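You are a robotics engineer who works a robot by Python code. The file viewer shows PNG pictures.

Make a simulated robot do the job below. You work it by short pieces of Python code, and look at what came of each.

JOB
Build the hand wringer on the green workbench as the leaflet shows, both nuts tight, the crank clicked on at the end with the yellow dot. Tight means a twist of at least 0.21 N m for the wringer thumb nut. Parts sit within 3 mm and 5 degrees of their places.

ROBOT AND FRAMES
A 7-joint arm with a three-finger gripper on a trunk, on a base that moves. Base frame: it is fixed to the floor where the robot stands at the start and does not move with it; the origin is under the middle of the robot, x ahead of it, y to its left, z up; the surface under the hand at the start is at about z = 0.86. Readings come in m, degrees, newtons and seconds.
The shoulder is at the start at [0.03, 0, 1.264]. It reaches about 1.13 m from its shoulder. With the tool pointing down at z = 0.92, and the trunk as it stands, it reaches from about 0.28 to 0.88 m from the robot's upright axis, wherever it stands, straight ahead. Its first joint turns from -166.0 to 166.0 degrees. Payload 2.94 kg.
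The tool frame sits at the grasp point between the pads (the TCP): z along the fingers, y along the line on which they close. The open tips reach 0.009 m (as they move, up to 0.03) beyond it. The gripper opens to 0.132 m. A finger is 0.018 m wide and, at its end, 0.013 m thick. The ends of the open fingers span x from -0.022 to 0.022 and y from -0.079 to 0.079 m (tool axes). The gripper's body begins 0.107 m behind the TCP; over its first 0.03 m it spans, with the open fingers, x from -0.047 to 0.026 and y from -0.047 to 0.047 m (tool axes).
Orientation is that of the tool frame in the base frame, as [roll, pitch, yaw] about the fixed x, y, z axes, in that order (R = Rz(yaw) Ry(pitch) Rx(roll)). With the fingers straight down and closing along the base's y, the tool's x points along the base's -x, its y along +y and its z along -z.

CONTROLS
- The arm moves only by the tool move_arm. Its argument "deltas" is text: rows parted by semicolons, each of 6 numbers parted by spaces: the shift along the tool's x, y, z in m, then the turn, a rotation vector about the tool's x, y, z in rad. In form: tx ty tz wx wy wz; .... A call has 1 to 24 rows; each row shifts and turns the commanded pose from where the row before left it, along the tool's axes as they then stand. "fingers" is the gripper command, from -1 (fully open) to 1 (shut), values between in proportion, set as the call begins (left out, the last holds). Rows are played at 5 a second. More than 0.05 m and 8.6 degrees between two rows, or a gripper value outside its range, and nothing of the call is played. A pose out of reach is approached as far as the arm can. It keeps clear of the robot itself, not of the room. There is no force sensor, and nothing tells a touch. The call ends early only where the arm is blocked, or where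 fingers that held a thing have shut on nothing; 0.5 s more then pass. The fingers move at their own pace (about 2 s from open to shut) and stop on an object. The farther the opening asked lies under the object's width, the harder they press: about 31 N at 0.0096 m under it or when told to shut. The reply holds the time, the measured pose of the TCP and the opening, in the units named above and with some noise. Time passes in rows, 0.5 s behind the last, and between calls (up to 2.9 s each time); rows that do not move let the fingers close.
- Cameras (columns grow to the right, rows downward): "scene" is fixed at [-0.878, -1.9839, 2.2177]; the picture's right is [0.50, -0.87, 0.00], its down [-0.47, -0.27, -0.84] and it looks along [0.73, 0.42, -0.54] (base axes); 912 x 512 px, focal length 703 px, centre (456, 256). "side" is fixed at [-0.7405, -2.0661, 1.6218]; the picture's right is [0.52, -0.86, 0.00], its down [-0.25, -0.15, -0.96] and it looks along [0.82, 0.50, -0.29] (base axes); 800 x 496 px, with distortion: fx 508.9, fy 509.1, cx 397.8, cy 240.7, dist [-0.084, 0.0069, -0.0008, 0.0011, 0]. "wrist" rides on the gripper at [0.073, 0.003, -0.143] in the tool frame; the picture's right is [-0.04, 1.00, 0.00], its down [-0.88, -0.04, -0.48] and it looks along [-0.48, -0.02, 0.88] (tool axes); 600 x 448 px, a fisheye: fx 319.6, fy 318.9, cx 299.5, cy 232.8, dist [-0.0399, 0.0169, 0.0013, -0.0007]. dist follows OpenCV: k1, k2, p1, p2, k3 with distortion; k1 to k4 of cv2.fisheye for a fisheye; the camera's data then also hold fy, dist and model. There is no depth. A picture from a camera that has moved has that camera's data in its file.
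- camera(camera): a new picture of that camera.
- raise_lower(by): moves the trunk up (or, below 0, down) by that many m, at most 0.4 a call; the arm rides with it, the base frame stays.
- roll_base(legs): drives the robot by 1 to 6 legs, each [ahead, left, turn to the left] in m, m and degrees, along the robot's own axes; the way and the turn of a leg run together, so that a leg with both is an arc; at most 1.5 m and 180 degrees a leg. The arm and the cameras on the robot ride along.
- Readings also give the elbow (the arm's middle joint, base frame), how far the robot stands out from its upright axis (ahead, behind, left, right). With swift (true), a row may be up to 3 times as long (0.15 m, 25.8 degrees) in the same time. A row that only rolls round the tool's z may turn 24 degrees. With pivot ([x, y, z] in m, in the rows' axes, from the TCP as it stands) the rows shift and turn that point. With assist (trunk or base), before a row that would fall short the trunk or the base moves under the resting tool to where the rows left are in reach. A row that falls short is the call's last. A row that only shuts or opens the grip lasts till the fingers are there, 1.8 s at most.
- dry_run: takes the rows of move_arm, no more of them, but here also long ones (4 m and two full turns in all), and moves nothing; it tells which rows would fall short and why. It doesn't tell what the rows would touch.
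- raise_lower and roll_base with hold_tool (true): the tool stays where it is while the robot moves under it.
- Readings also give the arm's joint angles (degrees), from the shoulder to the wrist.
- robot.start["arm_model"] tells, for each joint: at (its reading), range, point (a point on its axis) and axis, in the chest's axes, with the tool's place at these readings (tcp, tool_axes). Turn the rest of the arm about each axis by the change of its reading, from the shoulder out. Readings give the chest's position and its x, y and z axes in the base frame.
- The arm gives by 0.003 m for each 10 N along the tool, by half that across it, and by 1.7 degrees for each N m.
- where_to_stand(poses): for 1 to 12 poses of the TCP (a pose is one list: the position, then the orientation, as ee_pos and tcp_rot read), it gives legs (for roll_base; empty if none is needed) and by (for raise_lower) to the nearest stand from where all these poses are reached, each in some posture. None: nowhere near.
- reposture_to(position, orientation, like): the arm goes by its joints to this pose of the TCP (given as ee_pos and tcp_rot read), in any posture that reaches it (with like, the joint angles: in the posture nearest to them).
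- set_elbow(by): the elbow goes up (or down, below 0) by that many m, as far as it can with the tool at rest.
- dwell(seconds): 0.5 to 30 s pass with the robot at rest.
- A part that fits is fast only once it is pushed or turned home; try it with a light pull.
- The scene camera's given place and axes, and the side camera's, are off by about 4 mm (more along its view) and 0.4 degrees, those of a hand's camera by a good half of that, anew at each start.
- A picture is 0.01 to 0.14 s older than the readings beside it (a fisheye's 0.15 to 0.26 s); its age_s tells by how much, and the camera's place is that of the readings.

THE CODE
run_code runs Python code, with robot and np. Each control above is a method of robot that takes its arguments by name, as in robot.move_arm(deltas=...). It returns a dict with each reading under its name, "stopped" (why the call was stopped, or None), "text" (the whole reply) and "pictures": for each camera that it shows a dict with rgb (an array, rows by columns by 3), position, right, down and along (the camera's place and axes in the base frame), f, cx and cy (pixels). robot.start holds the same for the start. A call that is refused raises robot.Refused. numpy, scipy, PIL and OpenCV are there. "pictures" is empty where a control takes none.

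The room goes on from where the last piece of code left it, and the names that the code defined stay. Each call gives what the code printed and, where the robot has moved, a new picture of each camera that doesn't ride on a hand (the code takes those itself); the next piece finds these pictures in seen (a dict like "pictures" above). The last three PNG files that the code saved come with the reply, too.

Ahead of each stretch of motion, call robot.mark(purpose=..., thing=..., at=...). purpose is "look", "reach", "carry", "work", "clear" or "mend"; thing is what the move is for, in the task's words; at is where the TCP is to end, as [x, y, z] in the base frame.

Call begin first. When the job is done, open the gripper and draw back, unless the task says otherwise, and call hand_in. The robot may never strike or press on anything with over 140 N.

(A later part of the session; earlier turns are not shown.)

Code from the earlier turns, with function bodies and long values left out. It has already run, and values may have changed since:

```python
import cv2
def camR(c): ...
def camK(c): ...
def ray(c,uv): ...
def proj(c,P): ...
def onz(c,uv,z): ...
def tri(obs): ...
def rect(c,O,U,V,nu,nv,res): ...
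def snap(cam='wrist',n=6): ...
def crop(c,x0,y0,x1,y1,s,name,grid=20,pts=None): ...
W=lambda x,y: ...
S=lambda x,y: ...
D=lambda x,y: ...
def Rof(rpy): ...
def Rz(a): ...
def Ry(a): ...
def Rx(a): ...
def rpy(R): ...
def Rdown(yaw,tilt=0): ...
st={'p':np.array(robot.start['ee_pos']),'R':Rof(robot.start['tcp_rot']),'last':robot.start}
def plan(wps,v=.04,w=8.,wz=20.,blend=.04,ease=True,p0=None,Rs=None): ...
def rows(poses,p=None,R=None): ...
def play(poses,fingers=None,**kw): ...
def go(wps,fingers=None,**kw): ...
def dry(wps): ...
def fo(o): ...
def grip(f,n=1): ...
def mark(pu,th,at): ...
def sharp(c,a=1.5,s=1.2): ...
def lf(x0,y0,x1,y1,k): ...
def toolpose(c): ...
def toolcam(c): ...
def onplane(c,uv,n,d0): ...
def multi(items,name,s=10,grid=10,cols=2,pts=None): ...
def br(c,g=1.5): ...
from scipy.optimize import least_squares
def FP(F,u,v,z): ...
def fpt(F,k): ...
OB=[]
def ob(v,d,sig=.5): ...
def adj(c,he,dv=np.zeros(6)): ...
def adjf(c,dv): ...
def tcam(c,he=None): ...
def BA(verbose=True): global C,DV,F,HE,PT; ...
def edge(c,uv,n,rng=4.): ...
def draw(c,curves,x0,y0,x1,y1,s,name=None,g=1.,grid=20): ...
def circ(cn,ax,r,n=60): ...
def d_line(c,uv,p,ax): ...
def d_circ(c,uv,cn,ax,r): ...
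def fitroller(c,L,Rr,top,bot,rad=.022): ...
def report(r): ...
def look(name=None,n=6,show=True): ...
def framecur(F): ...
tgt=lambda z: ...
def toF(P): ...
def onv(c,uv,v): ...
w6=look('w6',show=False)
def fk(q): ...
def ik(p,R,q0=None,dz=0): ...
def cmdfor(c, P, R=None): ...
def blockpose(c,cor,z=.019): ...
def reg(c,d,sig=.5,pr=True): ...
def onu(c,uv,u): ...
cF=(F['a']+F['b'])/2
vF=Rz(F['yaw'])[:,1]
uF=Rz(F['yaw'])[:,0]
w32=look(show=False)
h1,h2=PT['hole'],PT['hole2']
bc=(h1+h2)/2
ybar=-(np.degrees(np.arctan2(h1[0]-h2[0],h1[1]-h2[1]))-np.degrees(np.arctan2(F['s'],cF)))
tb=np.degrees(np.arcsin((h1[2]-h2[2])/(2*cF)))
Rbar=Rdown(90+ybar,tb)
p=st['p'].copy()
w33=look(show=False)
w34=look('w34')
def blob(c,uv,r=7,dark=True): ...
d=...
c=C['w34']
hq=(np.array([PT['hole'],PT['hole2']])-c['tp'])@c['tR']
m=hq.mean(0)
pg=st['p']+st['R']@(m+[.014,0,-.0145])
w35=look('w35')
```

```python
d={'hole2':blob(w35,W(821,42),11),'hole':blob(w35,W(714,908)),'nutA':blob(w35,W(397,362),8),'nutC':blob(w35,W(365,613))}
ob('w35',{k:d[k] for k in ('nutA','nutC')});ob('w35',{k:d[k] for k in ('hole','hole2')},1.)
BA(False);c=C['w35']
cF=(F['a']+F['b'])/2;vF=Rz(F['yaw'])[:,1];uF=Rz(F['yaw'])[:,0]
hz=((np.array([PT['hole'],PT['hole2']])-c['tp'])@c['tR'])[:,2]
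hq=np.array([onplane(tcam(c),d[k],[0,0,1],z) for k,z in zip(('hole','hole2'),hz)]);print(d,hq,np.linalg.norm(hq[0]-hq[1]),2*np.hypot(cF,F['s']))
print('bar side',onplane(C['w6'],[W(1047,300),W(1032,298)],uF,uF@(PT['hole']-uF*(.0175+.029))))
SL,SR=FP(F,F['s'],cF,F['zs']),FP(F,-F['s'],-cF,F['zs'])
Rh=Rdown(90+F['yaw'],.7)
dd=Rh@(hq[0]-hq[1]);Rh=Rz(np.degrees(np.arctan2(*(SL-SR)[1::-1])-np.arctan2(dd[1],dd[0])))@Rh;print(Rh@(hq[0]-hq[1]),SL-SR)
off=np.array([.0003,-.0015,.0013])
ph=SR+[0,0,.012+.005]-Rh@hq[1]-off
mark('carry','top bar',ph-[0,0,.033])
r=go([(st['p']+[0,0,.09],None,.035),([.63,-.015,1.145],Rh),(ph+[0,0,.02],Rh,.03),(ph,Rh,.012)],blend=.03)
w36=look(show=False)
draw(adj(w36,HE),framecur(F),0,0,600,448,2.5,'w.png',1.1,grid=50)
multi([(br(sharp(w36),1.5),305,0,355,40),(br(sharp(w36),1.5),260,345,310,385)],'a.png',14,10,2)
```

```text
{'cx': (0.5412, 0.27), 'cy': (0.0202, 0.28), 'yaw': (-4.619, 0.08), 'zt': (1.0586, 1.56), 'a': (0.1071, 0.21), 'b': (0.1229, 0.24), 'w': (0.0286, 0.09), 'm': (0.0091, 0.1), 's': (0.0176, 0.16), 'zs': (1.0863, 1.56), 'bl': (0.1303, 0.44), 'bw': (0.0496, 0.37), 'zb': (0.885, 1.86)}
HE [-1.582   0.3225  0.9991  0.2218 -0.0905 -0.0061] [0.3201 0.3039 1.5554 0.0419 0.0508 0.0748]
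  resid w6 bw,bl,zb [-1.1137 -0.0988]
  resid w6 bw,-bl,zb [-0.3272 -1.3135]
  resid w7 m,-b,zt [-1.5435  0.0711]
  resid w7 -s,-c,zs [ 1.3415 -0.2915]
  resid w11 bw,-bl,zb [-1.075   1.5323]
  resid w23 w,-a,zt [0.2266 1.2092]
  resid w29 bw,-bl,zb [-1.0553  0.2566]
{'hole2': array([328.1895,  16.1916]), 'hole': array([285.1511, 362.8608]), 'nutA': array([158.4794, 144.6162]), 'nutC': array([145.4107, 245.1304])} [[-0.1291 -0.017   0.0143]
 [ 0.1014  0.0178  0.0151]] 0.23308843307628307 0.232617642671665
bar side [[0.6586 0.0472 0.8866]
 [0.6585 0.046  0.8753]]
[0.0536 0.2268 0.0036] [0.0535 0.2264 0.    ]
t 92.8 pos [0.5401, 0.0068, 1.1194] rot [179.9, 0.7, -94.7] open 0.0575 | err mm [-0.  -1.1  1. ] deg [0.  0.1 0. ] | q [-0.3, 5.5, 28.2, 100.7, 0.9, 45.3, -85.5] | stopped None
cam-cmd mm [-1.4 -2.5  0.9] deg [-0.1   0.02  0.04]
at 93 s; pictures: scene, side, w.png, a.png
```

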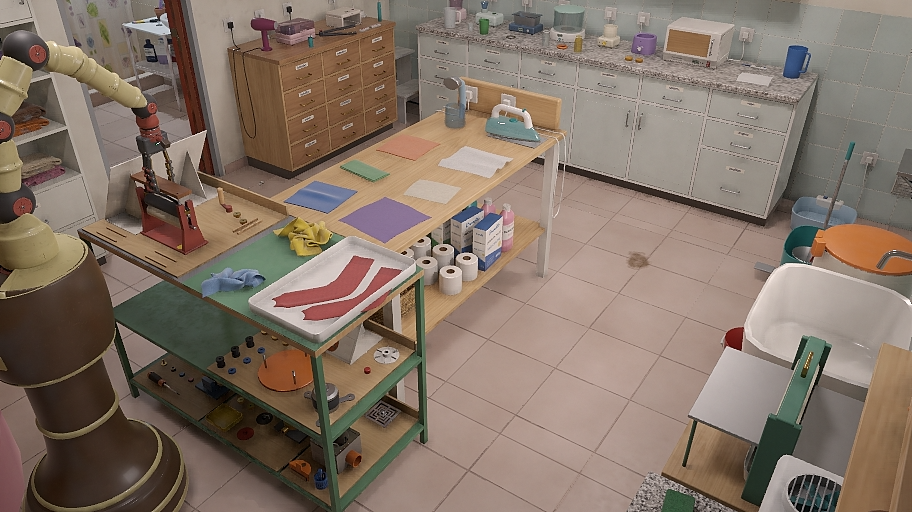

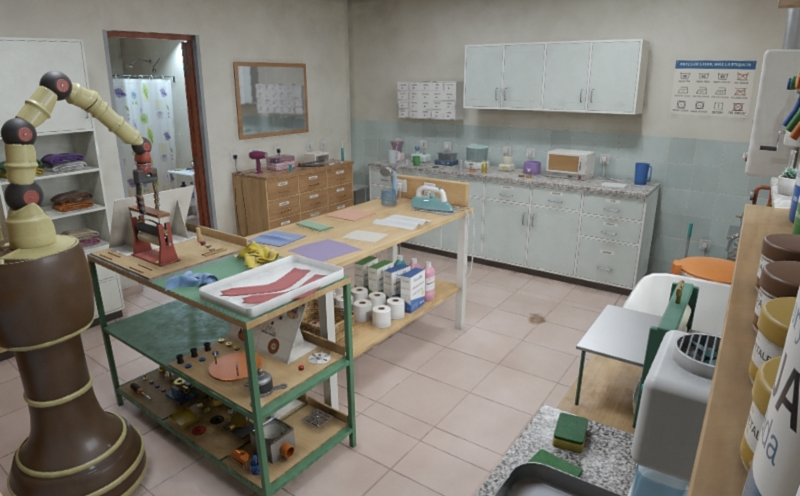

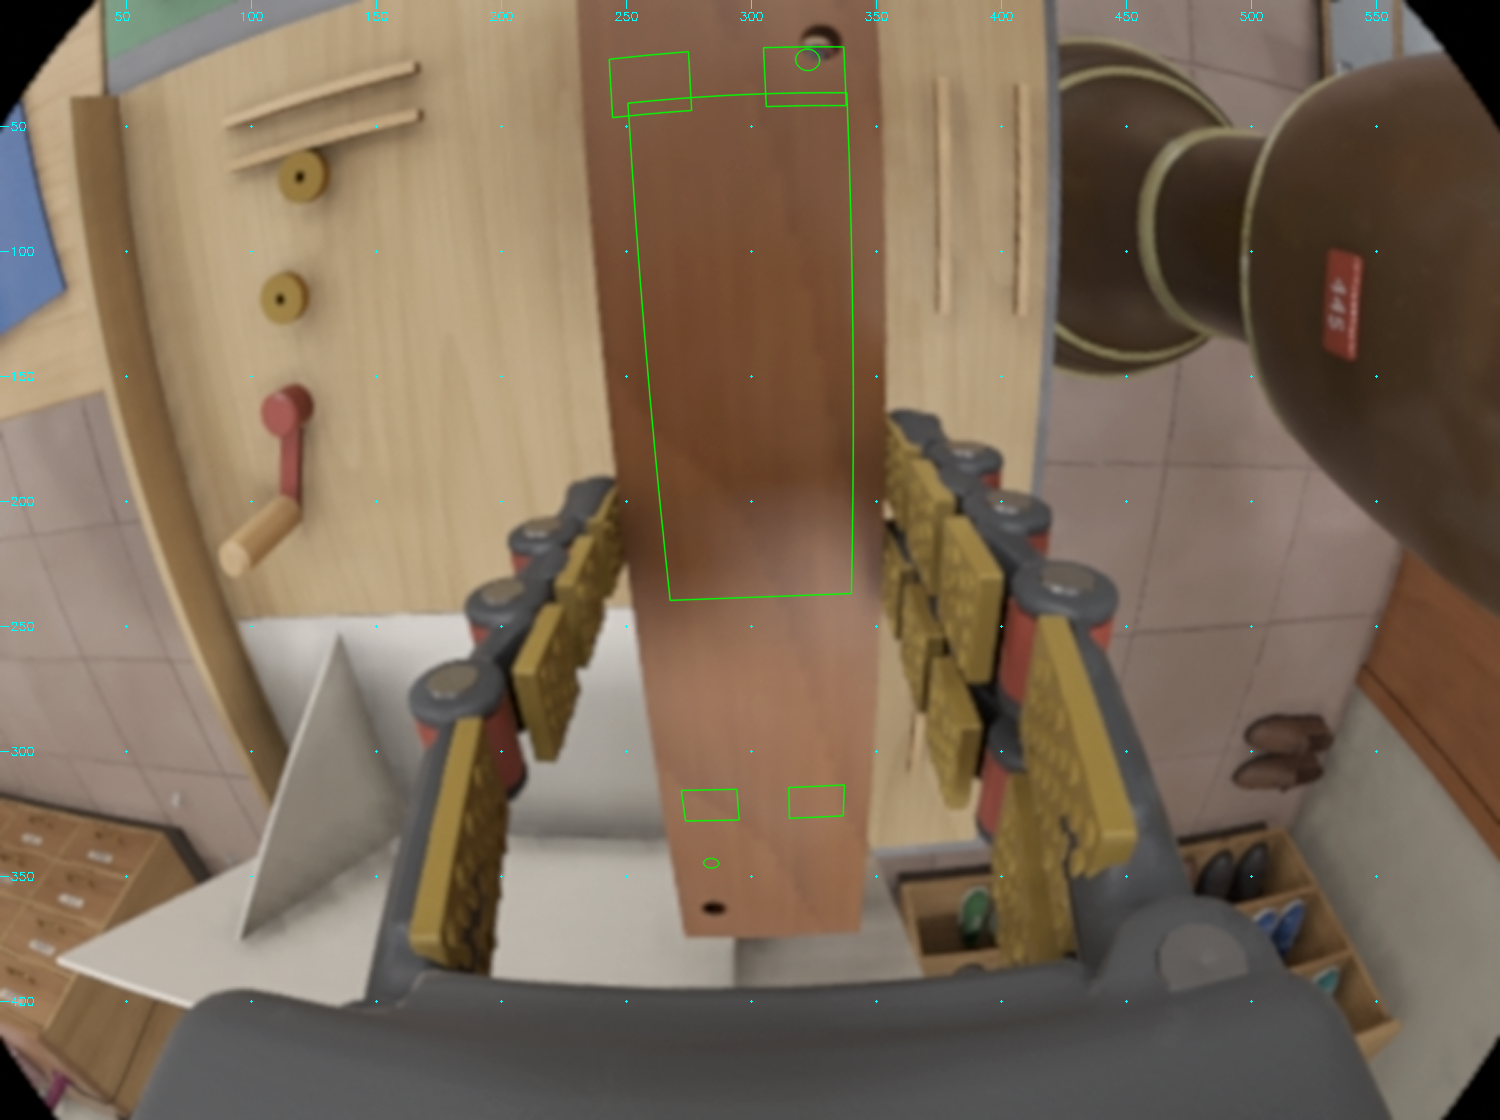

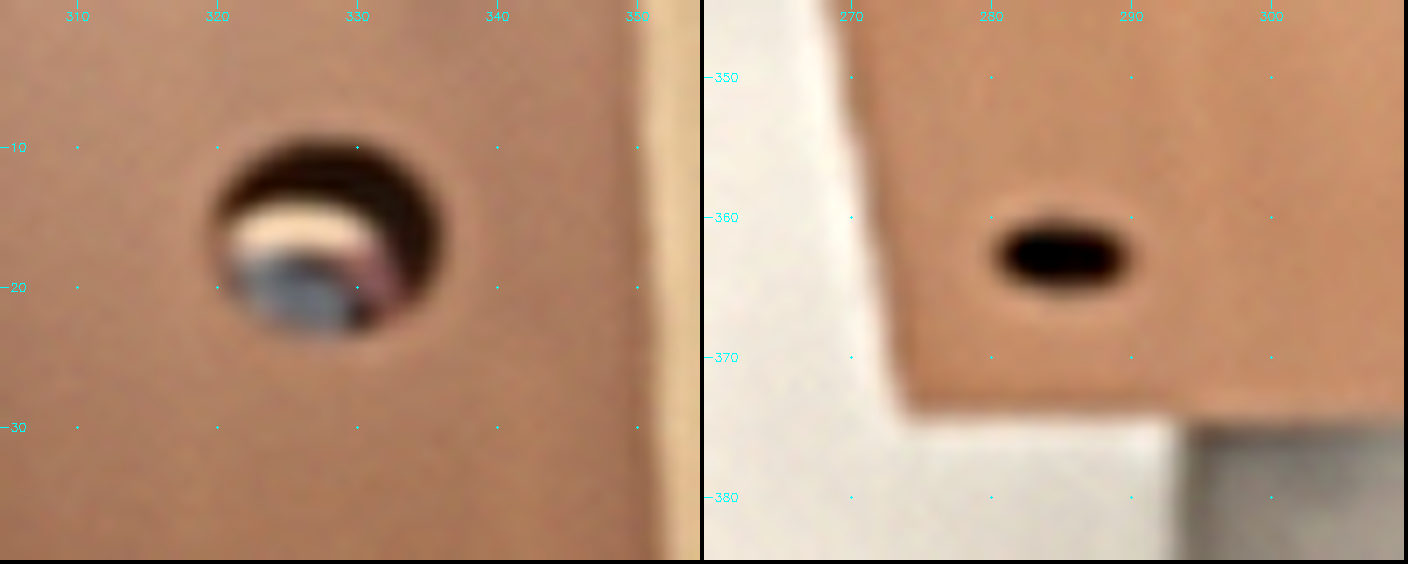

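```python
def track(ref,new,P,h=7,sr=5):
    u0=proj(new,P);k=4;g=np.arange(-h*k,h*k+1)/k;G=np.arange(-(h+sr)*k,(h+sr)*k+1)/k
    X,Y=np.meshgrid(u0[0]+g,u0[1]+g);Q=onz(new,np.c_[X.ravel(),Y.ravel()],P[2]);m=proj(ref,Q).reshape(X.shape+(2,)).astype(np.float32)
    T=cv2.remap(ref['rgb'].astype(np.float32),m[...,0],m[...,1],cv2.INTER_CUBIC)
    X,Y=np.meshgrid(u0[0]+G,u0[1]+G);I=cv2.remap(new['rgb'].astype(np.float32),X.astype(np.float32),Y.astype(np.float32),cv2.INTER_CUBIC)
    M=cv2.matchTemplate(I,T,cv2.TM_CCOEFF_NORMED);j,i=np.unravel_index(M.argmax(),M.shape)
    if 0<i<M.shape[1]-1 and 0<j<M.shape[0]-1:
        di=(M[j,i-1]-M[j,i+1])/(2*(M[j,i-1]-2*M[j,i]+M[j,i+1]));dj=(M[j-1,i]-M[j+1,i])/(2*(M[j-1,i]-2*M[j,i]+M[j+1,i]))
        return u0+np.array([i+di,j+dj])/k-sr,M[j,i]
    return u0,0
def regref(c,ref,Ps,extra=[],pr=True):
    q=adj(c,HE);ob_=[]
    for P in Ps:
        u=proj(q,P)
        if not(10<u[0]<590 and 10<u[1]<438): continue
        uv,s=track(ref,q,P)
        if s>.9: ob_.append((P,uv))
    ob_+=extra;A_=np.array([o[0] for o in ob_]);B_=np.array([o[1] for o in ob_])
    s=least_squares(lambda x:np.r_[((proj(adj(c,HE,x),A_)-B_)/.25).ravel(),x/np.array([.9,.9,.9,.09,.09,.09])],np.zeros(6),loss='soft_l1')
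    q=adj(c,HE,s.x)
    if pr: print('n',len(ob_),'reg',np.round(s.x,2),'res',np.round(s.fun[:-6]*.25,1),'real-cmd',np.round((q['tp']-q['cp'])*1e3,1))
    return q
ref=C['w31']
P31=[onz(ref,W(x_,y_),z) for x_,y_,z in [(286,154,.888),(264,280,.888),(263,402,.8915),(214,549,.944),(948,57,.878),(1030,64,.878),(952,290,.878),(1030,293,.878),(217,104,.881),(222,149,.881),(57,76,.917),(325,632,.877),(33,963,1.137),(1290,740,.03),(1280,777,.03),(1170,467,0),(1155,635,0),(228,615,.876)]]
def barerr(c):
    for k,S_ in ((0,SL),(1,SR)):
        P=c['tp']+c['tR']@(hq[k]+[0,0,.012]);print('LR'[k],'hole bottom - stud tip (u,v,z) mm',np.round((P-S_)@Rz(F['yaw'])*1e3,2))
c=regref(w36,ref,P31);barerr(c);print(proj(c,SR),blob(w36,(285,363)),blob(w35,(285,363)))
print(proj(ref,SL),proj(ref,SR-[0,0,.0277]))
draw(sharp(c),[circ(SR,[0,0,1],.003),circ(c['tp']+c['tR']@(hq[1]+[0,0,.012]),[0,0,1],.0038),circ(c['tp']+c['tR']@(hq[1]),[0,0,1],.0038)],310,0,346,34,24,'a.png',1.5,10);
```

```text
n 16 reg [ 1.76  0.67 -0.06 -0.01  0.09  0.02] res [ 0.1  0.   0.  -0.1  0.  -0.1  0.1 -0.1  0.  -0.2 -0.1  0.  -0.2  0.8 -0.   0.4 -0.  -0.1 -0.2 -0.1  0.1  0.4  0.1 -0.   0.1 -0.1 -0.1  0.   0.4 -0.1 -0.1
 -0.2] real-cmd [ 0.3 -1.8  0.8]
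L hole bottom - stud tip (u,v,z) mm [-0.05  0.23  7.86]
R hole bottom - stud tip (u,v,z) mm [ 0.1  -0.24  4.79]
[325.7106  22.0374] [285.1241 362.8592] [285.1511 362.8608]
[284.2762 345.492 ] [323.4737   4.8865]
at 93 s; pictures: a.png
```

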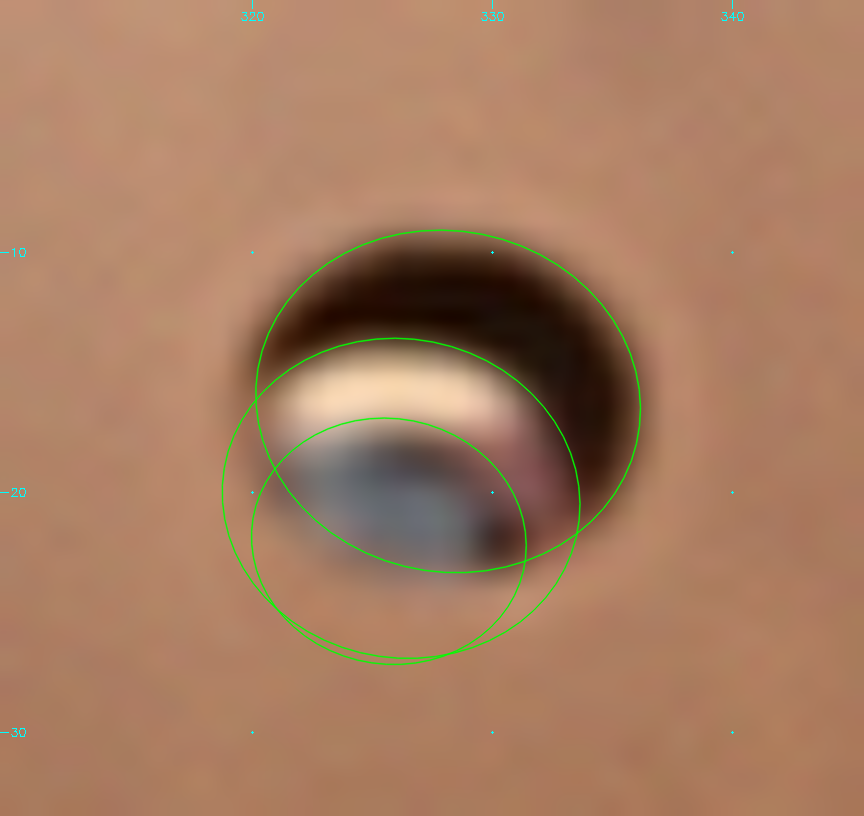

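```python
r=go([(st['p']-[0,0,.007],None,.002)])
w37=look(show=False)
c=regref(w37,ref,P31);barerr(c);print(blob(w37,(285,363)))
multi([(br(sharp(w37),1.5),305,0,355,40),(br(sharp(w37),1.5),260,345,310,385)],'a.png',14,10,2)
```

```text
t 94.8 pos [0.5402, 0.0057, 1.1126] rot [179.9, 0.7, -94.7] open 0.0575 | err mm [ 0.1 -2.2  1.2] deg [0.  0.1 0. ] | q [-0.2, 6.0, 28.6, 100.6, 0.9, 44.6, -85.6] | stopped None
cam-cmd mm [ 0.3 -3.3  0.9] deg [-0.1   0.05 -0.05]
n 17 reg [ 0.49  0.56  0.46  0.01 -0.01  0.15] res [ 0.  -0.  -0.  -0.  -0.1 -0.1  0.2 -0.1 -0.1 -0.2  0.1 -0.1 -0.2  0.7 -0.1 -0.  -0.1 -0.1 -0.1 -0.2  0.   0.3  0.4  0.  -0.2  0.1 -0.   0.1  0.   0.   0.3
 -0.   0.1  0.1] real-cmd [ 0.8 -2.7  1.4]
L hole bottom - stud tip (u,v,z) mm [ 0.44 -0.61  1.48]
R hole bottom - stud tip (u,v,z) mm [ 0.76 -1.11 -1.77]
[285.1214 362.863 ]
at 95 s; pictures: scene, side, a.png
```

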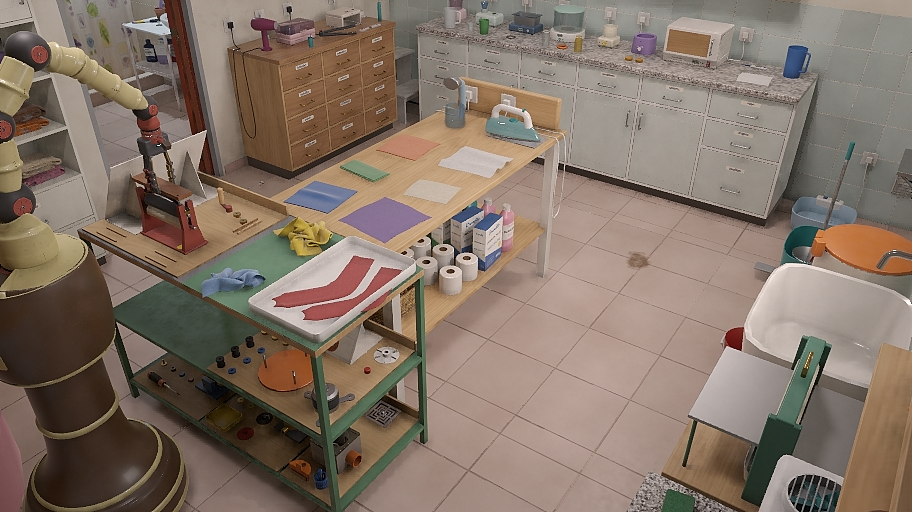

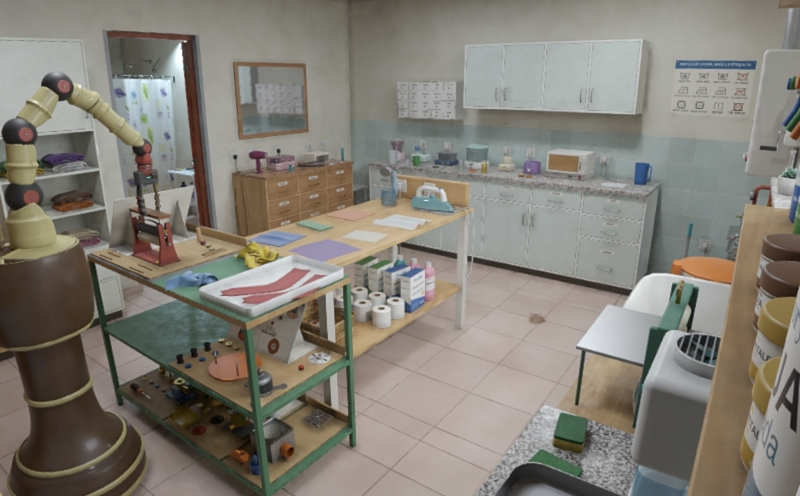

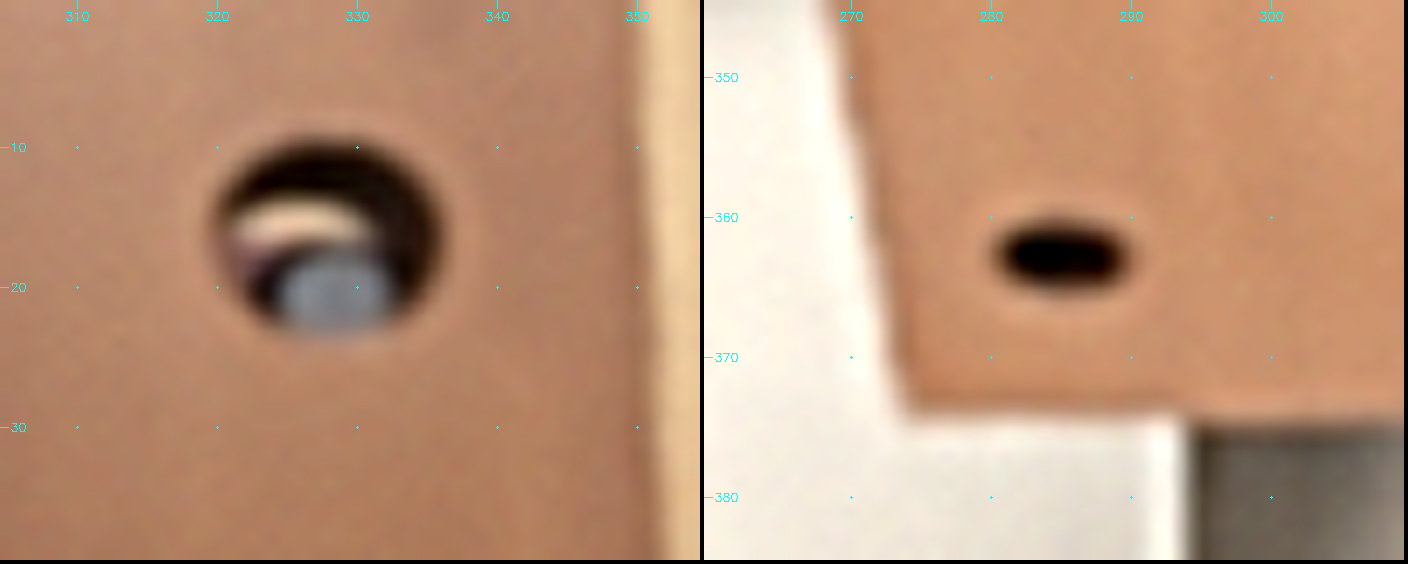

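```python
p=st['p']-uF*.0005+vF*.0008
r=go([(p-[0,0,.0015],None,.002),(p-[0,0,.007],None,.002)],blend=0)
w38=look(show=False)
c=regref(w38,ref,P31);barerr(c);b_=blob(w38,(285,363));print(b_)
if abs(b_[1]-362.86)<.4 and (c['tp']-c['cp'])[2]<.003:
    Rl=st['R']@Ry(.8)
    r=go([(st['p']-[0,0,.0245],Rl,.005)])
    w39=look(show=False)
    c=regref(w39,ref,P31);barerr(c)
    multi([(br(sharp(w39),1.5),305,0,355,45),(br(sharp(w39),1.5),260,345,310,390)],'a.png',14,10,2)
crop(snap('side'),115,190,190,260,14,'s.png',20)
```

```text
t 96.0 pos [0.5403, 0.0078, 1.1055] rot [179.9, 0.6, -94.7] open 0.0575 | err mm [ 0.6 -0.9  1.1] deg [-0.1  0.1  0. ] | q [-0.4, 6.2, 29.0, 100.8, 0.9, 43.8, -85.5] | stopped None
cam-cmd mm [-0.2 -2.5  1.9] deg [-0.16  0.06 -0.05]
n 17 reg [ 0.89 -0.12  0.99  0.06  0.07  0.17] res [ 0.1  0.   0.  -0.1  0.  -0.2  0.1 -0.1 -0.2 -0.4  0.1 -0.3 -0.2  1.4 -0.   0.1 -0.4  0.1  0.2 -0.1 -0.   0.3  0.3  0.1  0.1 -0.  -0.1  0.1  0.   0.1  0.2
  0.1 -0.3 -0. ] real-cmd [ 0.7 -2.6  2.9]
L hole bottom - stud tip (u,v,z) mm [-0.24  0.3  -4.04]
R hole bottom - stud tip (u,v,z) mm [ 0.16 -0.21 -7.16]
[285.1105 362.8734]
t 97.4 pos [0.5392, 0.0062, 1.0862] rot [179.9, -0.1, -94.8] open 0.0575 | err mm [-0.5 -2.5  6.3] deg [ 0.   0.1 -0.1] | q [-0.7, 7.7, 30.0, 100.5, -0.1, 41.8, -84.4] | stopped None
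cam-cmd mm [ 0.8 -2.5  6.5] deg [-0.08  0.   -0.04]
n 17 reg [-0.52 -0.2   1.4   0.03  0.09  0.01] res [ 0.1 -0.   0.1 -0.1  0.2  0.  -0.  -0.2 -0.1 -0.3  0.   0.  -0.1  0.5  0.   0.1  0.1  0.   0.1 -0.1 -0.7 -0.1 -0.   0.2 -0.1  0.   0.1  0.   0.1 -0.2  0.3
  0.1 -0.3  0.3] real-cmd [ 0.3 -2.7  7.9]
L hole bottom - stud tip (u,v,z) mm [ -0.34  -0.17 -25.21]
R hole bottom - stud tip (u,v,z) mm [ -0.52  -0.62 -25.35]
at 97 s; pictures: scene, side, a.png, s.png
```

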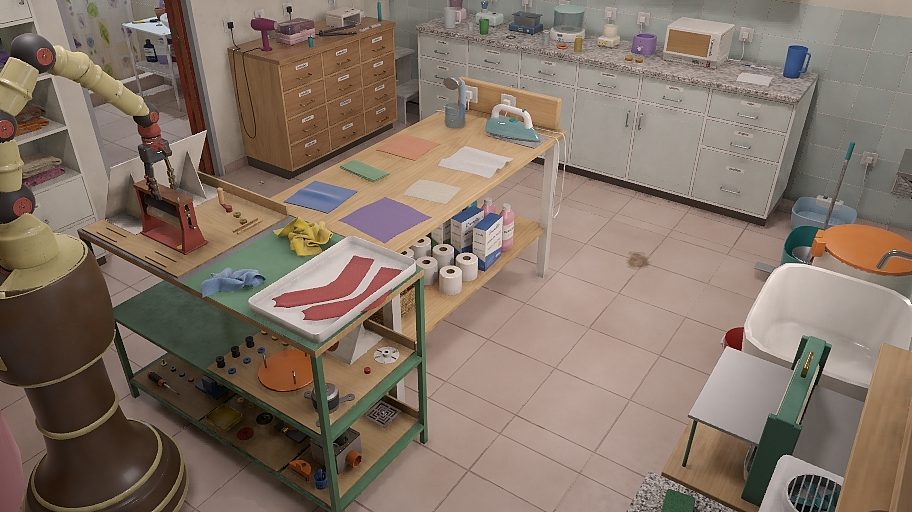

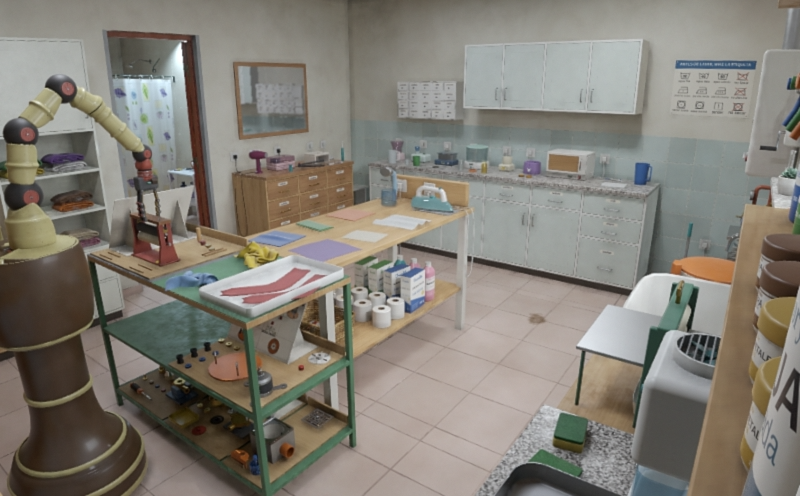

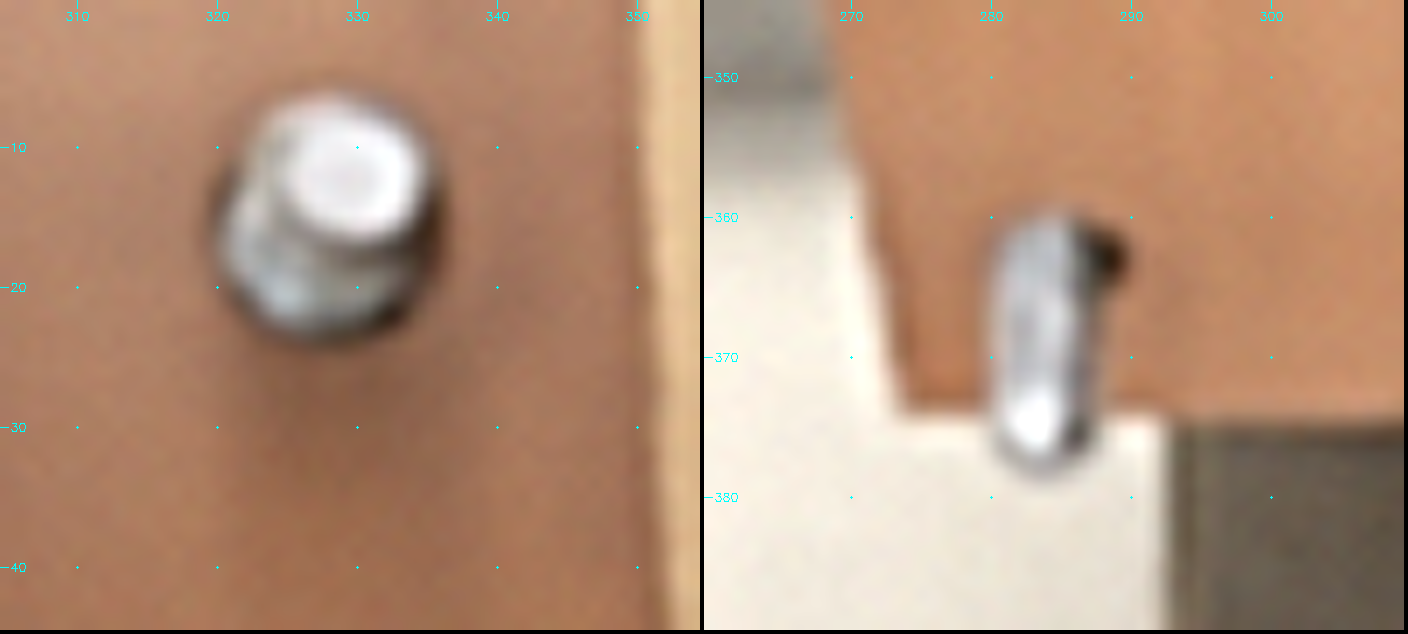

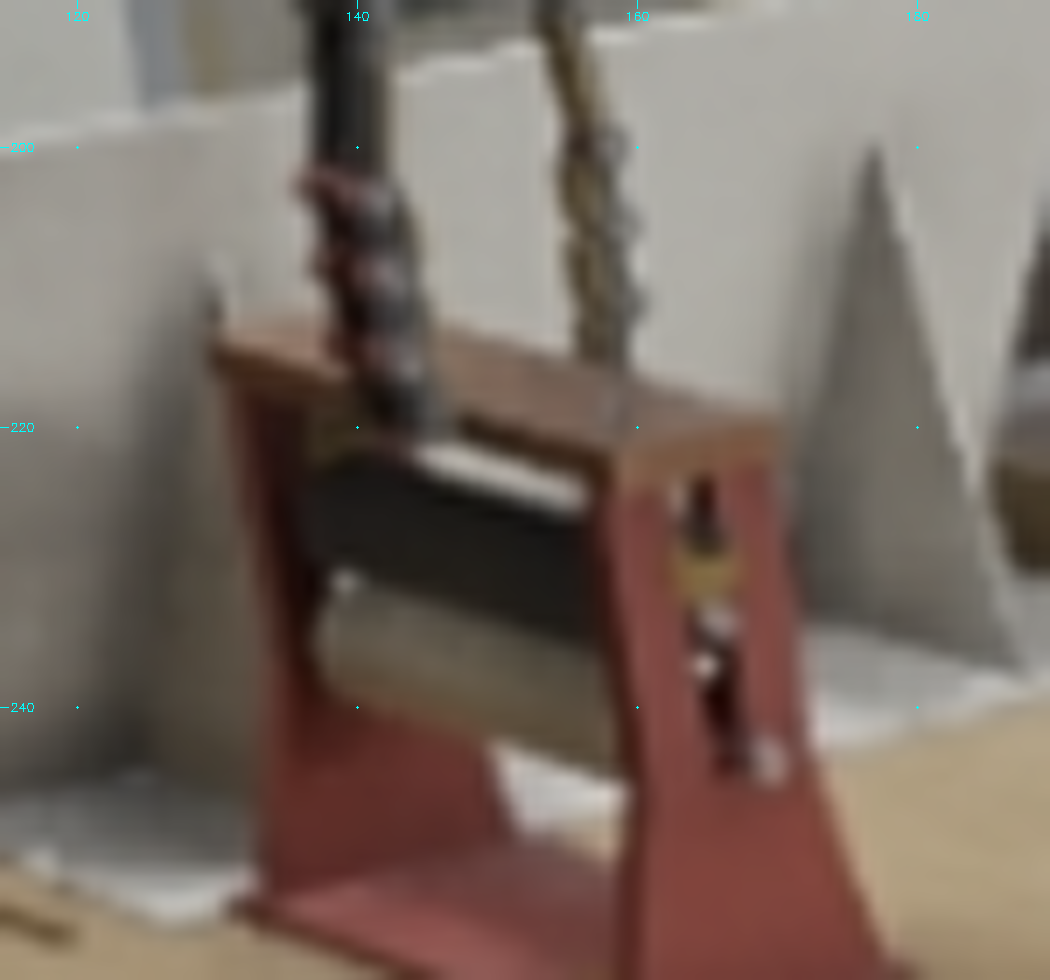

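```python
p=st['p'].copy()
mark('clear','top bar',p+[0,0,.05])
r=play([(p+[0,0,.005],st['R']),(p+[0,0,.005],st['R']),(p+[0,0,.005],st['R']),(p+[0,0,.005],st['R'])],fo(.07))
w40=look(show=False)
nC=PT['nutC'].copy();Rn=Rdown(125)
r=go([(p+[0,0,.045],None)],v=.03)
mark('reach','thumb nut',nC+[0,0,.02])
r=go([([.66,-.03,1.115],Rdown(105)),(nC+[0,0,.11],Rn),(nC+[0,0,.05],Rn,.03)],fingers=fo(.041),blend=.04)
w41=look('w41')
```

```text
t 98.4 pos [0.539, 0.0066, 1.0859] rot [179.9, -0.2, -94.8] open 0.0692 | err mm [-0.7 -2.1  1. ] deg [-0.1  0.1 -0.1] | q [-0.9, 7.4, 30.1, 100.7, -0.1, 41.7, -84.2] | stopped None
cam-cmd mm [-0.1 -1.8  2.5] deg [-0.06  0.13 -0.09]
t 99.2 pos [0.5381, 0.0087, 1.1266] rot [179.9, -0.2, -94.8] open 0.0692 | err mm [-1.6 -0.   1.7] deg [-0.1  0.1 -0.1] | q [-0.8, 5.0, 27.9, 100.7, -0.1, 46.2, -84.3] | stopped None
t 101.8 pos [0.7794, -0.063, 0.9398] rot [-179.9, 0.3, -55.0] open 0.0413 | err mm [-1.1 -2.4  1.8] deg [ 0.3  0.1 -0. ] | q [4.9, 50.3, 20.4, 58.4, 0.4, 50.6, -130.2] | stopped None
cam-cmd mm [-0.5 -2.4  2.9] deg [ 0.28 -0.05 -0.08]
at 102 s; pictures: scene, side, w.png
```

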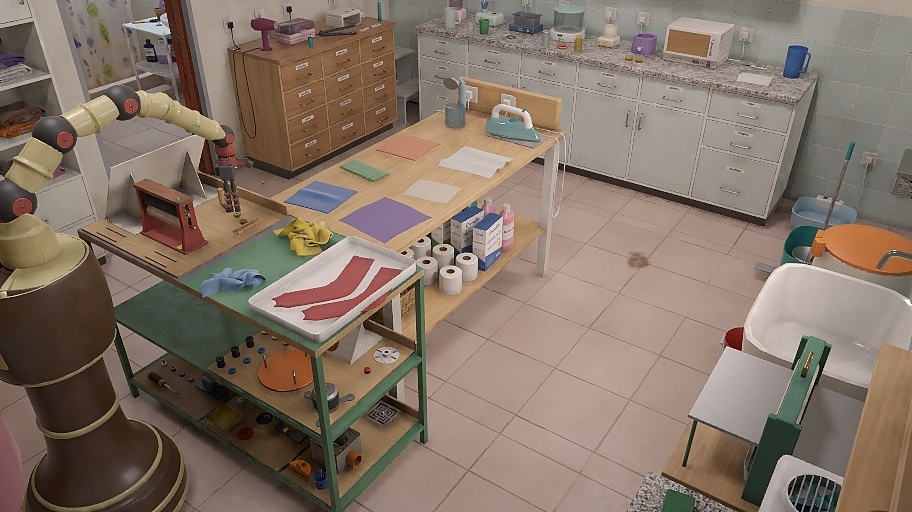

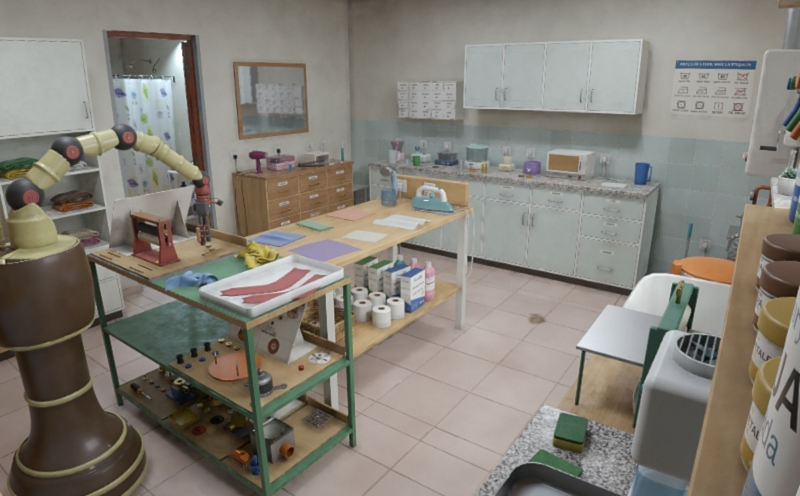

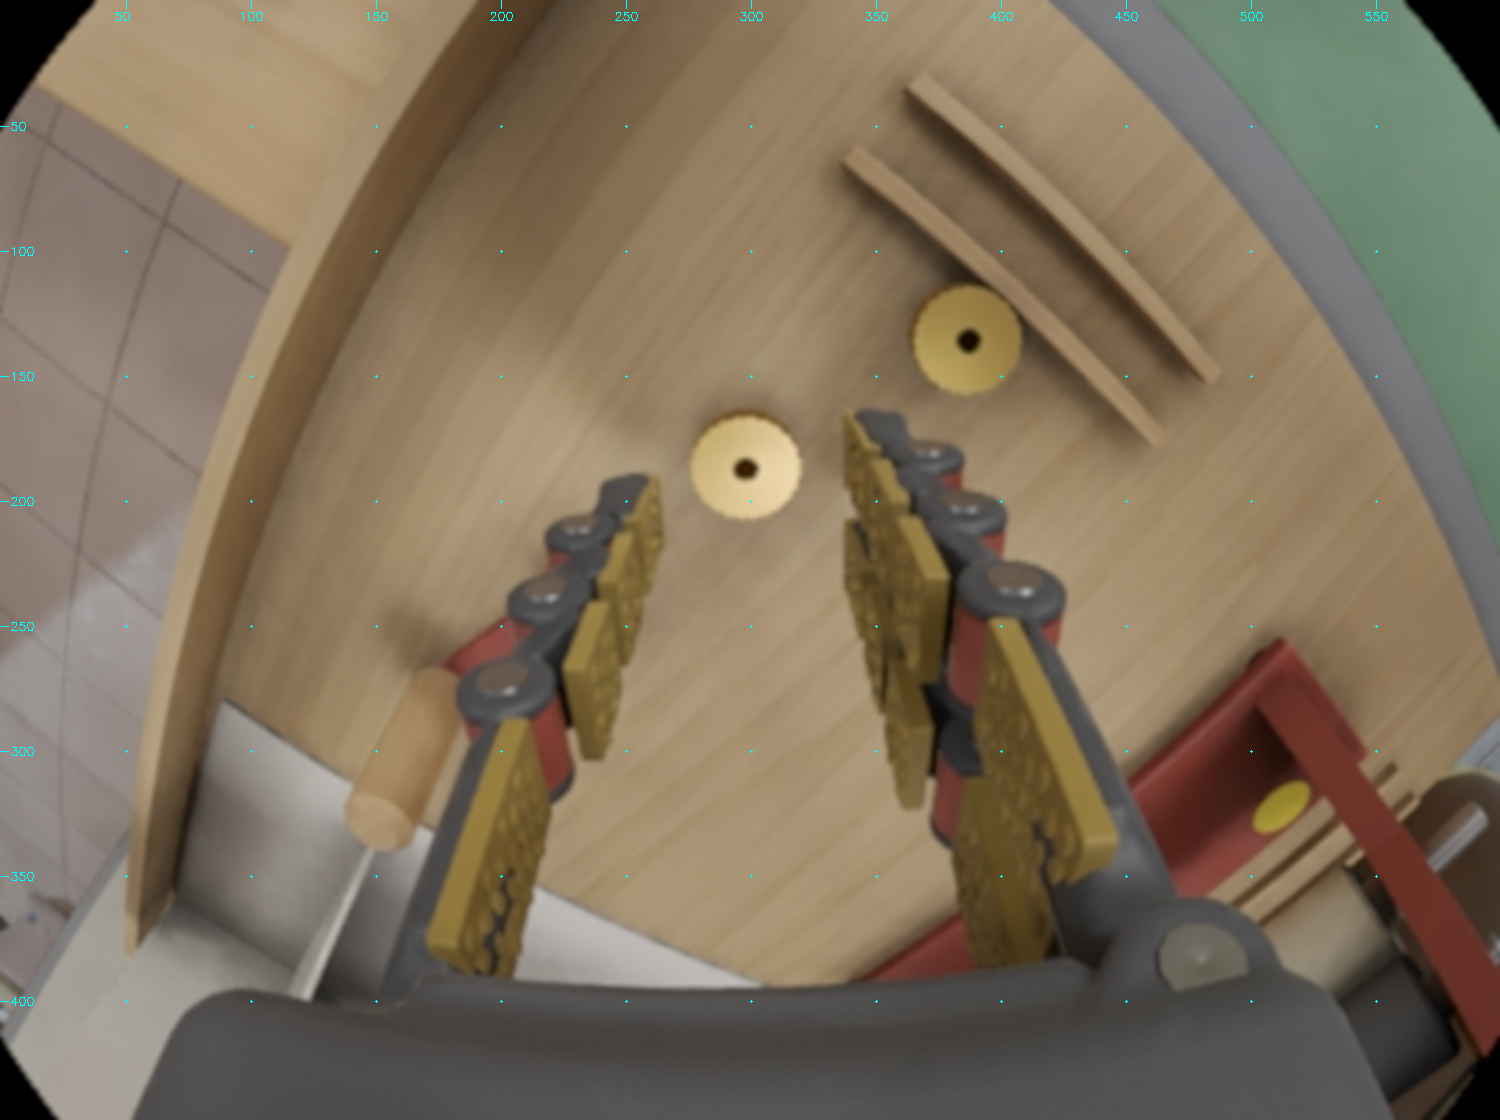

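```python
ob('w41',{'nutC':blob(w41,W(746,469),8),'nutA':blob(w41,W(969,341),8),'handle':W(379,821),'dot':W(1281,807),'re1':W(851,155),'re2':W(915,82)})
ob('w18',{'re1':W(818,240),'re2':W(725,258)},.7);ob('w11',{'re1':W(479,571),'re2':W(443,622)},.8);ob('w12',{'re1':(177,274.5),'re2':(165,295)},.8)
BA(False);c=C['w41']
def fitcirc(c,uc,z,r0,rng=3,angs=range(0,360,15),n=(0,0,1)):
    P0=onplane(c,uc,n,z);E=[]
    for a in angs:
        u=proj(c,P0+r0*np.array([np.cos(np.radians(a)),np.sin(np.radians(a)),0]));E.append(edge(c,u,u-np.array(uc),rng)[0])
    Q=onplane(c,np.array(E),n,z)
    s=least_squares(lambda x:(np.linalg.norm(Q[:,:2]-x[:2],axis=1)-x[2])*1e3,[*P0[:2],r0],loss='soft_l1',f_scale=.15);return s.x,s.fun
for k,u in (('nutC',W(746,469)),('nutA',W(969,341))):
    x,f_=fitcirc(c,u,PT[k][2],.0145);print(k,PT[k],x,np.round(f_,1))
print(PT['re1'],PT['re2'],(PT['nutC']-c['tp'])@c['tR'],(c['tp']-c['cp'])*1e3)
zr=PT['re1'][2]
a,b=onz(c,edge(c,W(900,205),(1,-1.2))[0],zr),onz(c,edge(c,W(1100,390),(1,-1.1))[0],zr);dr=(b-a)/np.linalg.norm(b-a)
print(a,b,'gap',np.cross(dr,PT['nutA']-a)[2])
multi([(br(sharp(w41),1.1),345,90,435,170),(br(sharp(w6),1.3),455,220,545,300)],'a.png',8)
```

```text
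{'cx': (0.5412, 0.27), 'cy': (0.0202, 0.27), 'yaw': (-4.6234, 0.08), 'zt': (1.0585, 1.55), 'a': (0.1071, 0.2), 'b': (0.1229, 0.24), 'w': (0.0286, 0.09), 'm': (0.0091, 0.1), 's': (0.0176, 0.16), 'zs': (1.0862, 1.55), 'bl': (0.1303, 0.44), 'bw': (0.0496, 0.37), 'zb': (0.8849, 1.84)}
HE [-1.5823  0.3053  1.0535  0.2233 -0.0893 -0.0028] [0.3081 0.2953 1.5464 0.0414 0.0499 0.0731]
  resid w6 bw,bl,zb [-1.0636 -0.112 ]
  resid w6 bw,-bl,zb [-0.2941 -1.2835]
  resid w7 m,-b,zt [-1.5434  0.0722]
  resid w7 -s,-c,zs [ 1.3409 -0.2941]
  resid w11 bw,-bl,zb [-0.948  1.542]
  resid w23 w,-a,zt [0.2257 1.2103]
nutC [ 0.7806 -0.0606  0.8878] [ 0.7806 -0.0606  0.0142] [-0.1 -0.   0.   0.   0.   0.  -0.   0.2 -0.1 -0.   0.  -0.  -0.   0.   0.  -0.1  0.1 -0.1 -0.   0.   0.1 -0.   0.  -0. ]
nutA [ 0.7524 -0.1211  0.8878] [ 0.7525 -0.1215  0.0143] [-0.2 -0.1  0.   0.1  0.1  0.1  0.1  0.   0.2 -0.2  0.  -0.  -0.2 -0.1 -0.3 -0.2  1.8  1.   0.9  1.4  0.  -0.  -0.2 -0.3]
[ 0.8031 -0.1436  0.8819] [ 0.8009 -0.1695  0.8816] [-0.0012 -0.0015  0.0534] [-0.4701 -2.1177  3.1913]
[ 0.7858 -0.1393  0.8819] [ 0.711  -0.133   0.8819] gap -0.01535984400139457
at 102 s; pictures: a.png
```

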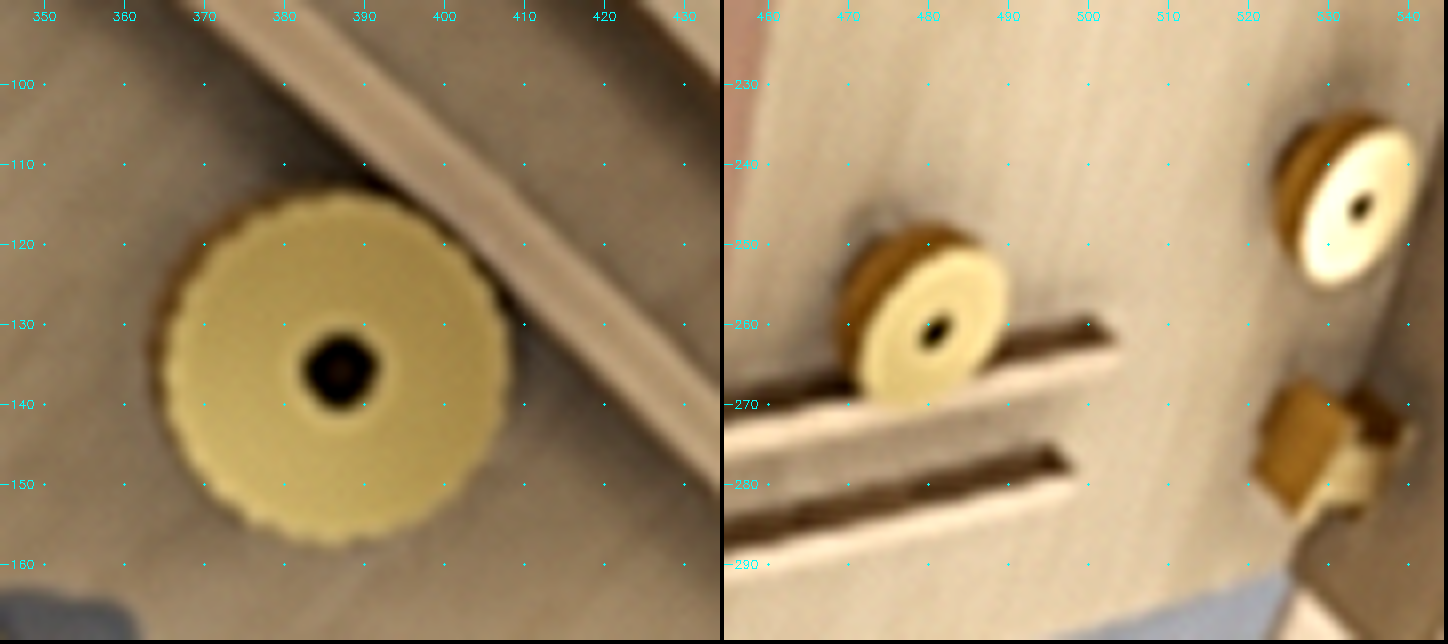

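```python
q=(PT['nutC']-c['tp'])@c['tR']
pg=st['p']+st['R']@(q-[0,0,.019])
r=go([(pg+[0,0,.015],None,.015),(pg,None,.012)],blend=.005)
r=grip(fo(.016))
w42=look(show=False)
t=tcam(w42);u=blob(w42,(300,208),9);print(u,onplane(t,u,[0,0,1],.019))
x,f_=fitcirc(t,u,.019,.0142,angs=[140,150,160,170,180,190,200,210,220,-45,-30,-15,0,15,30,45,60,-60,120,240]);print(x,np.round(f_,1))
crop(br(sharp(w42),1.1),240,150,370,270,8,'b.png',10)
cF=(F['a']+F['b'])/2;vF=Rz(F['yaw'])[:,1];uF=Rz(F['yaw'])[:,0]
SL,SR=FP(F,F['s'],cF,F['zs']),FP(F,-F['s'],-cF,F['zs'])
off=np.array([0,-.0018,.002]);Rn=Rdown(181)
ph=SL+[0,0,.019+.0145+.006]-off
mark('carry','thumb nut',ph-[0,0,.007])
r=go([(st['p']+[0,0,.10],None,.035),([.63,.09,1.145],Rn),(ph+[0,0,.015],Rn,.03),(ph,Rn,.01)],blend=.03)
w43=look('w43',show=False)
draw(adj(w43,HE),framecur(F),0,0,600,448,2.5,'w.png',1.1,grid=50)
draw(adj(sharp(w43),HE),[circ(SL,[0,0,1],.003),circ(SL-[0,0,.0157],[0,0,1],.0038)],230,130,370,260,9,'a.png',1.2,10);
```

```text
t 103.6 pos [0.7816, -0.0592, 0.9047] rot [-179.8, 0.3, -55.0] open 0.0413 | err mm [ 0.6 -0.5  1.1] deg [ 0.4  0.  -0. ] | q [4.7, 53.3, 20.9, 56.8, 0.4, 48.6, -129.9] | stopped None
t 104.8 pos [0.7819, -0.0593, 0.9049] rot [-179.9, 0.3, -55.0] open 0.0268 | err mm [ 0.9 -0.6  1.3] deg [ 0.3  0.1 -0. ] | q [4.7, 53.5, 20.8, 56.7, 0.4, 48.8, -129.9] | stopped None
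cam-cmd mm [-0.4 -2.3  2.2] deg [ 0.28  0.03 -0.08]
[301.0322 207.2993] [-0.0005  0.0006  0.019 ]
[-0.0007  0.0008  0.0143] [ 0.  -0.1  0.1  0.1  0.   0.  -0.1 -0.1 -0.  -0.1  1.8 -0.3 -0.1 -0.   0.   0.1 -0.1  1.4  0.  -0. ]
t 108.7 pos [0.5668, 0.1357, 1.1237] rot [-179.9, 0.1, 0.8] open 0.0268 | err mm [-1.1  0.5 -0. ] deg [ 0.1  0.1 -0.2] | q [-13.9, 10.2, 27.3, 93.5, 0.3, 48.7, -167.1] | stopped None
cam-cmd mm [-1.6 -0.5  1.1] deg [ 0.29  0.11 -0.19]
at 109 s; pictures: scene, side, b.png, w.png, a.png
```

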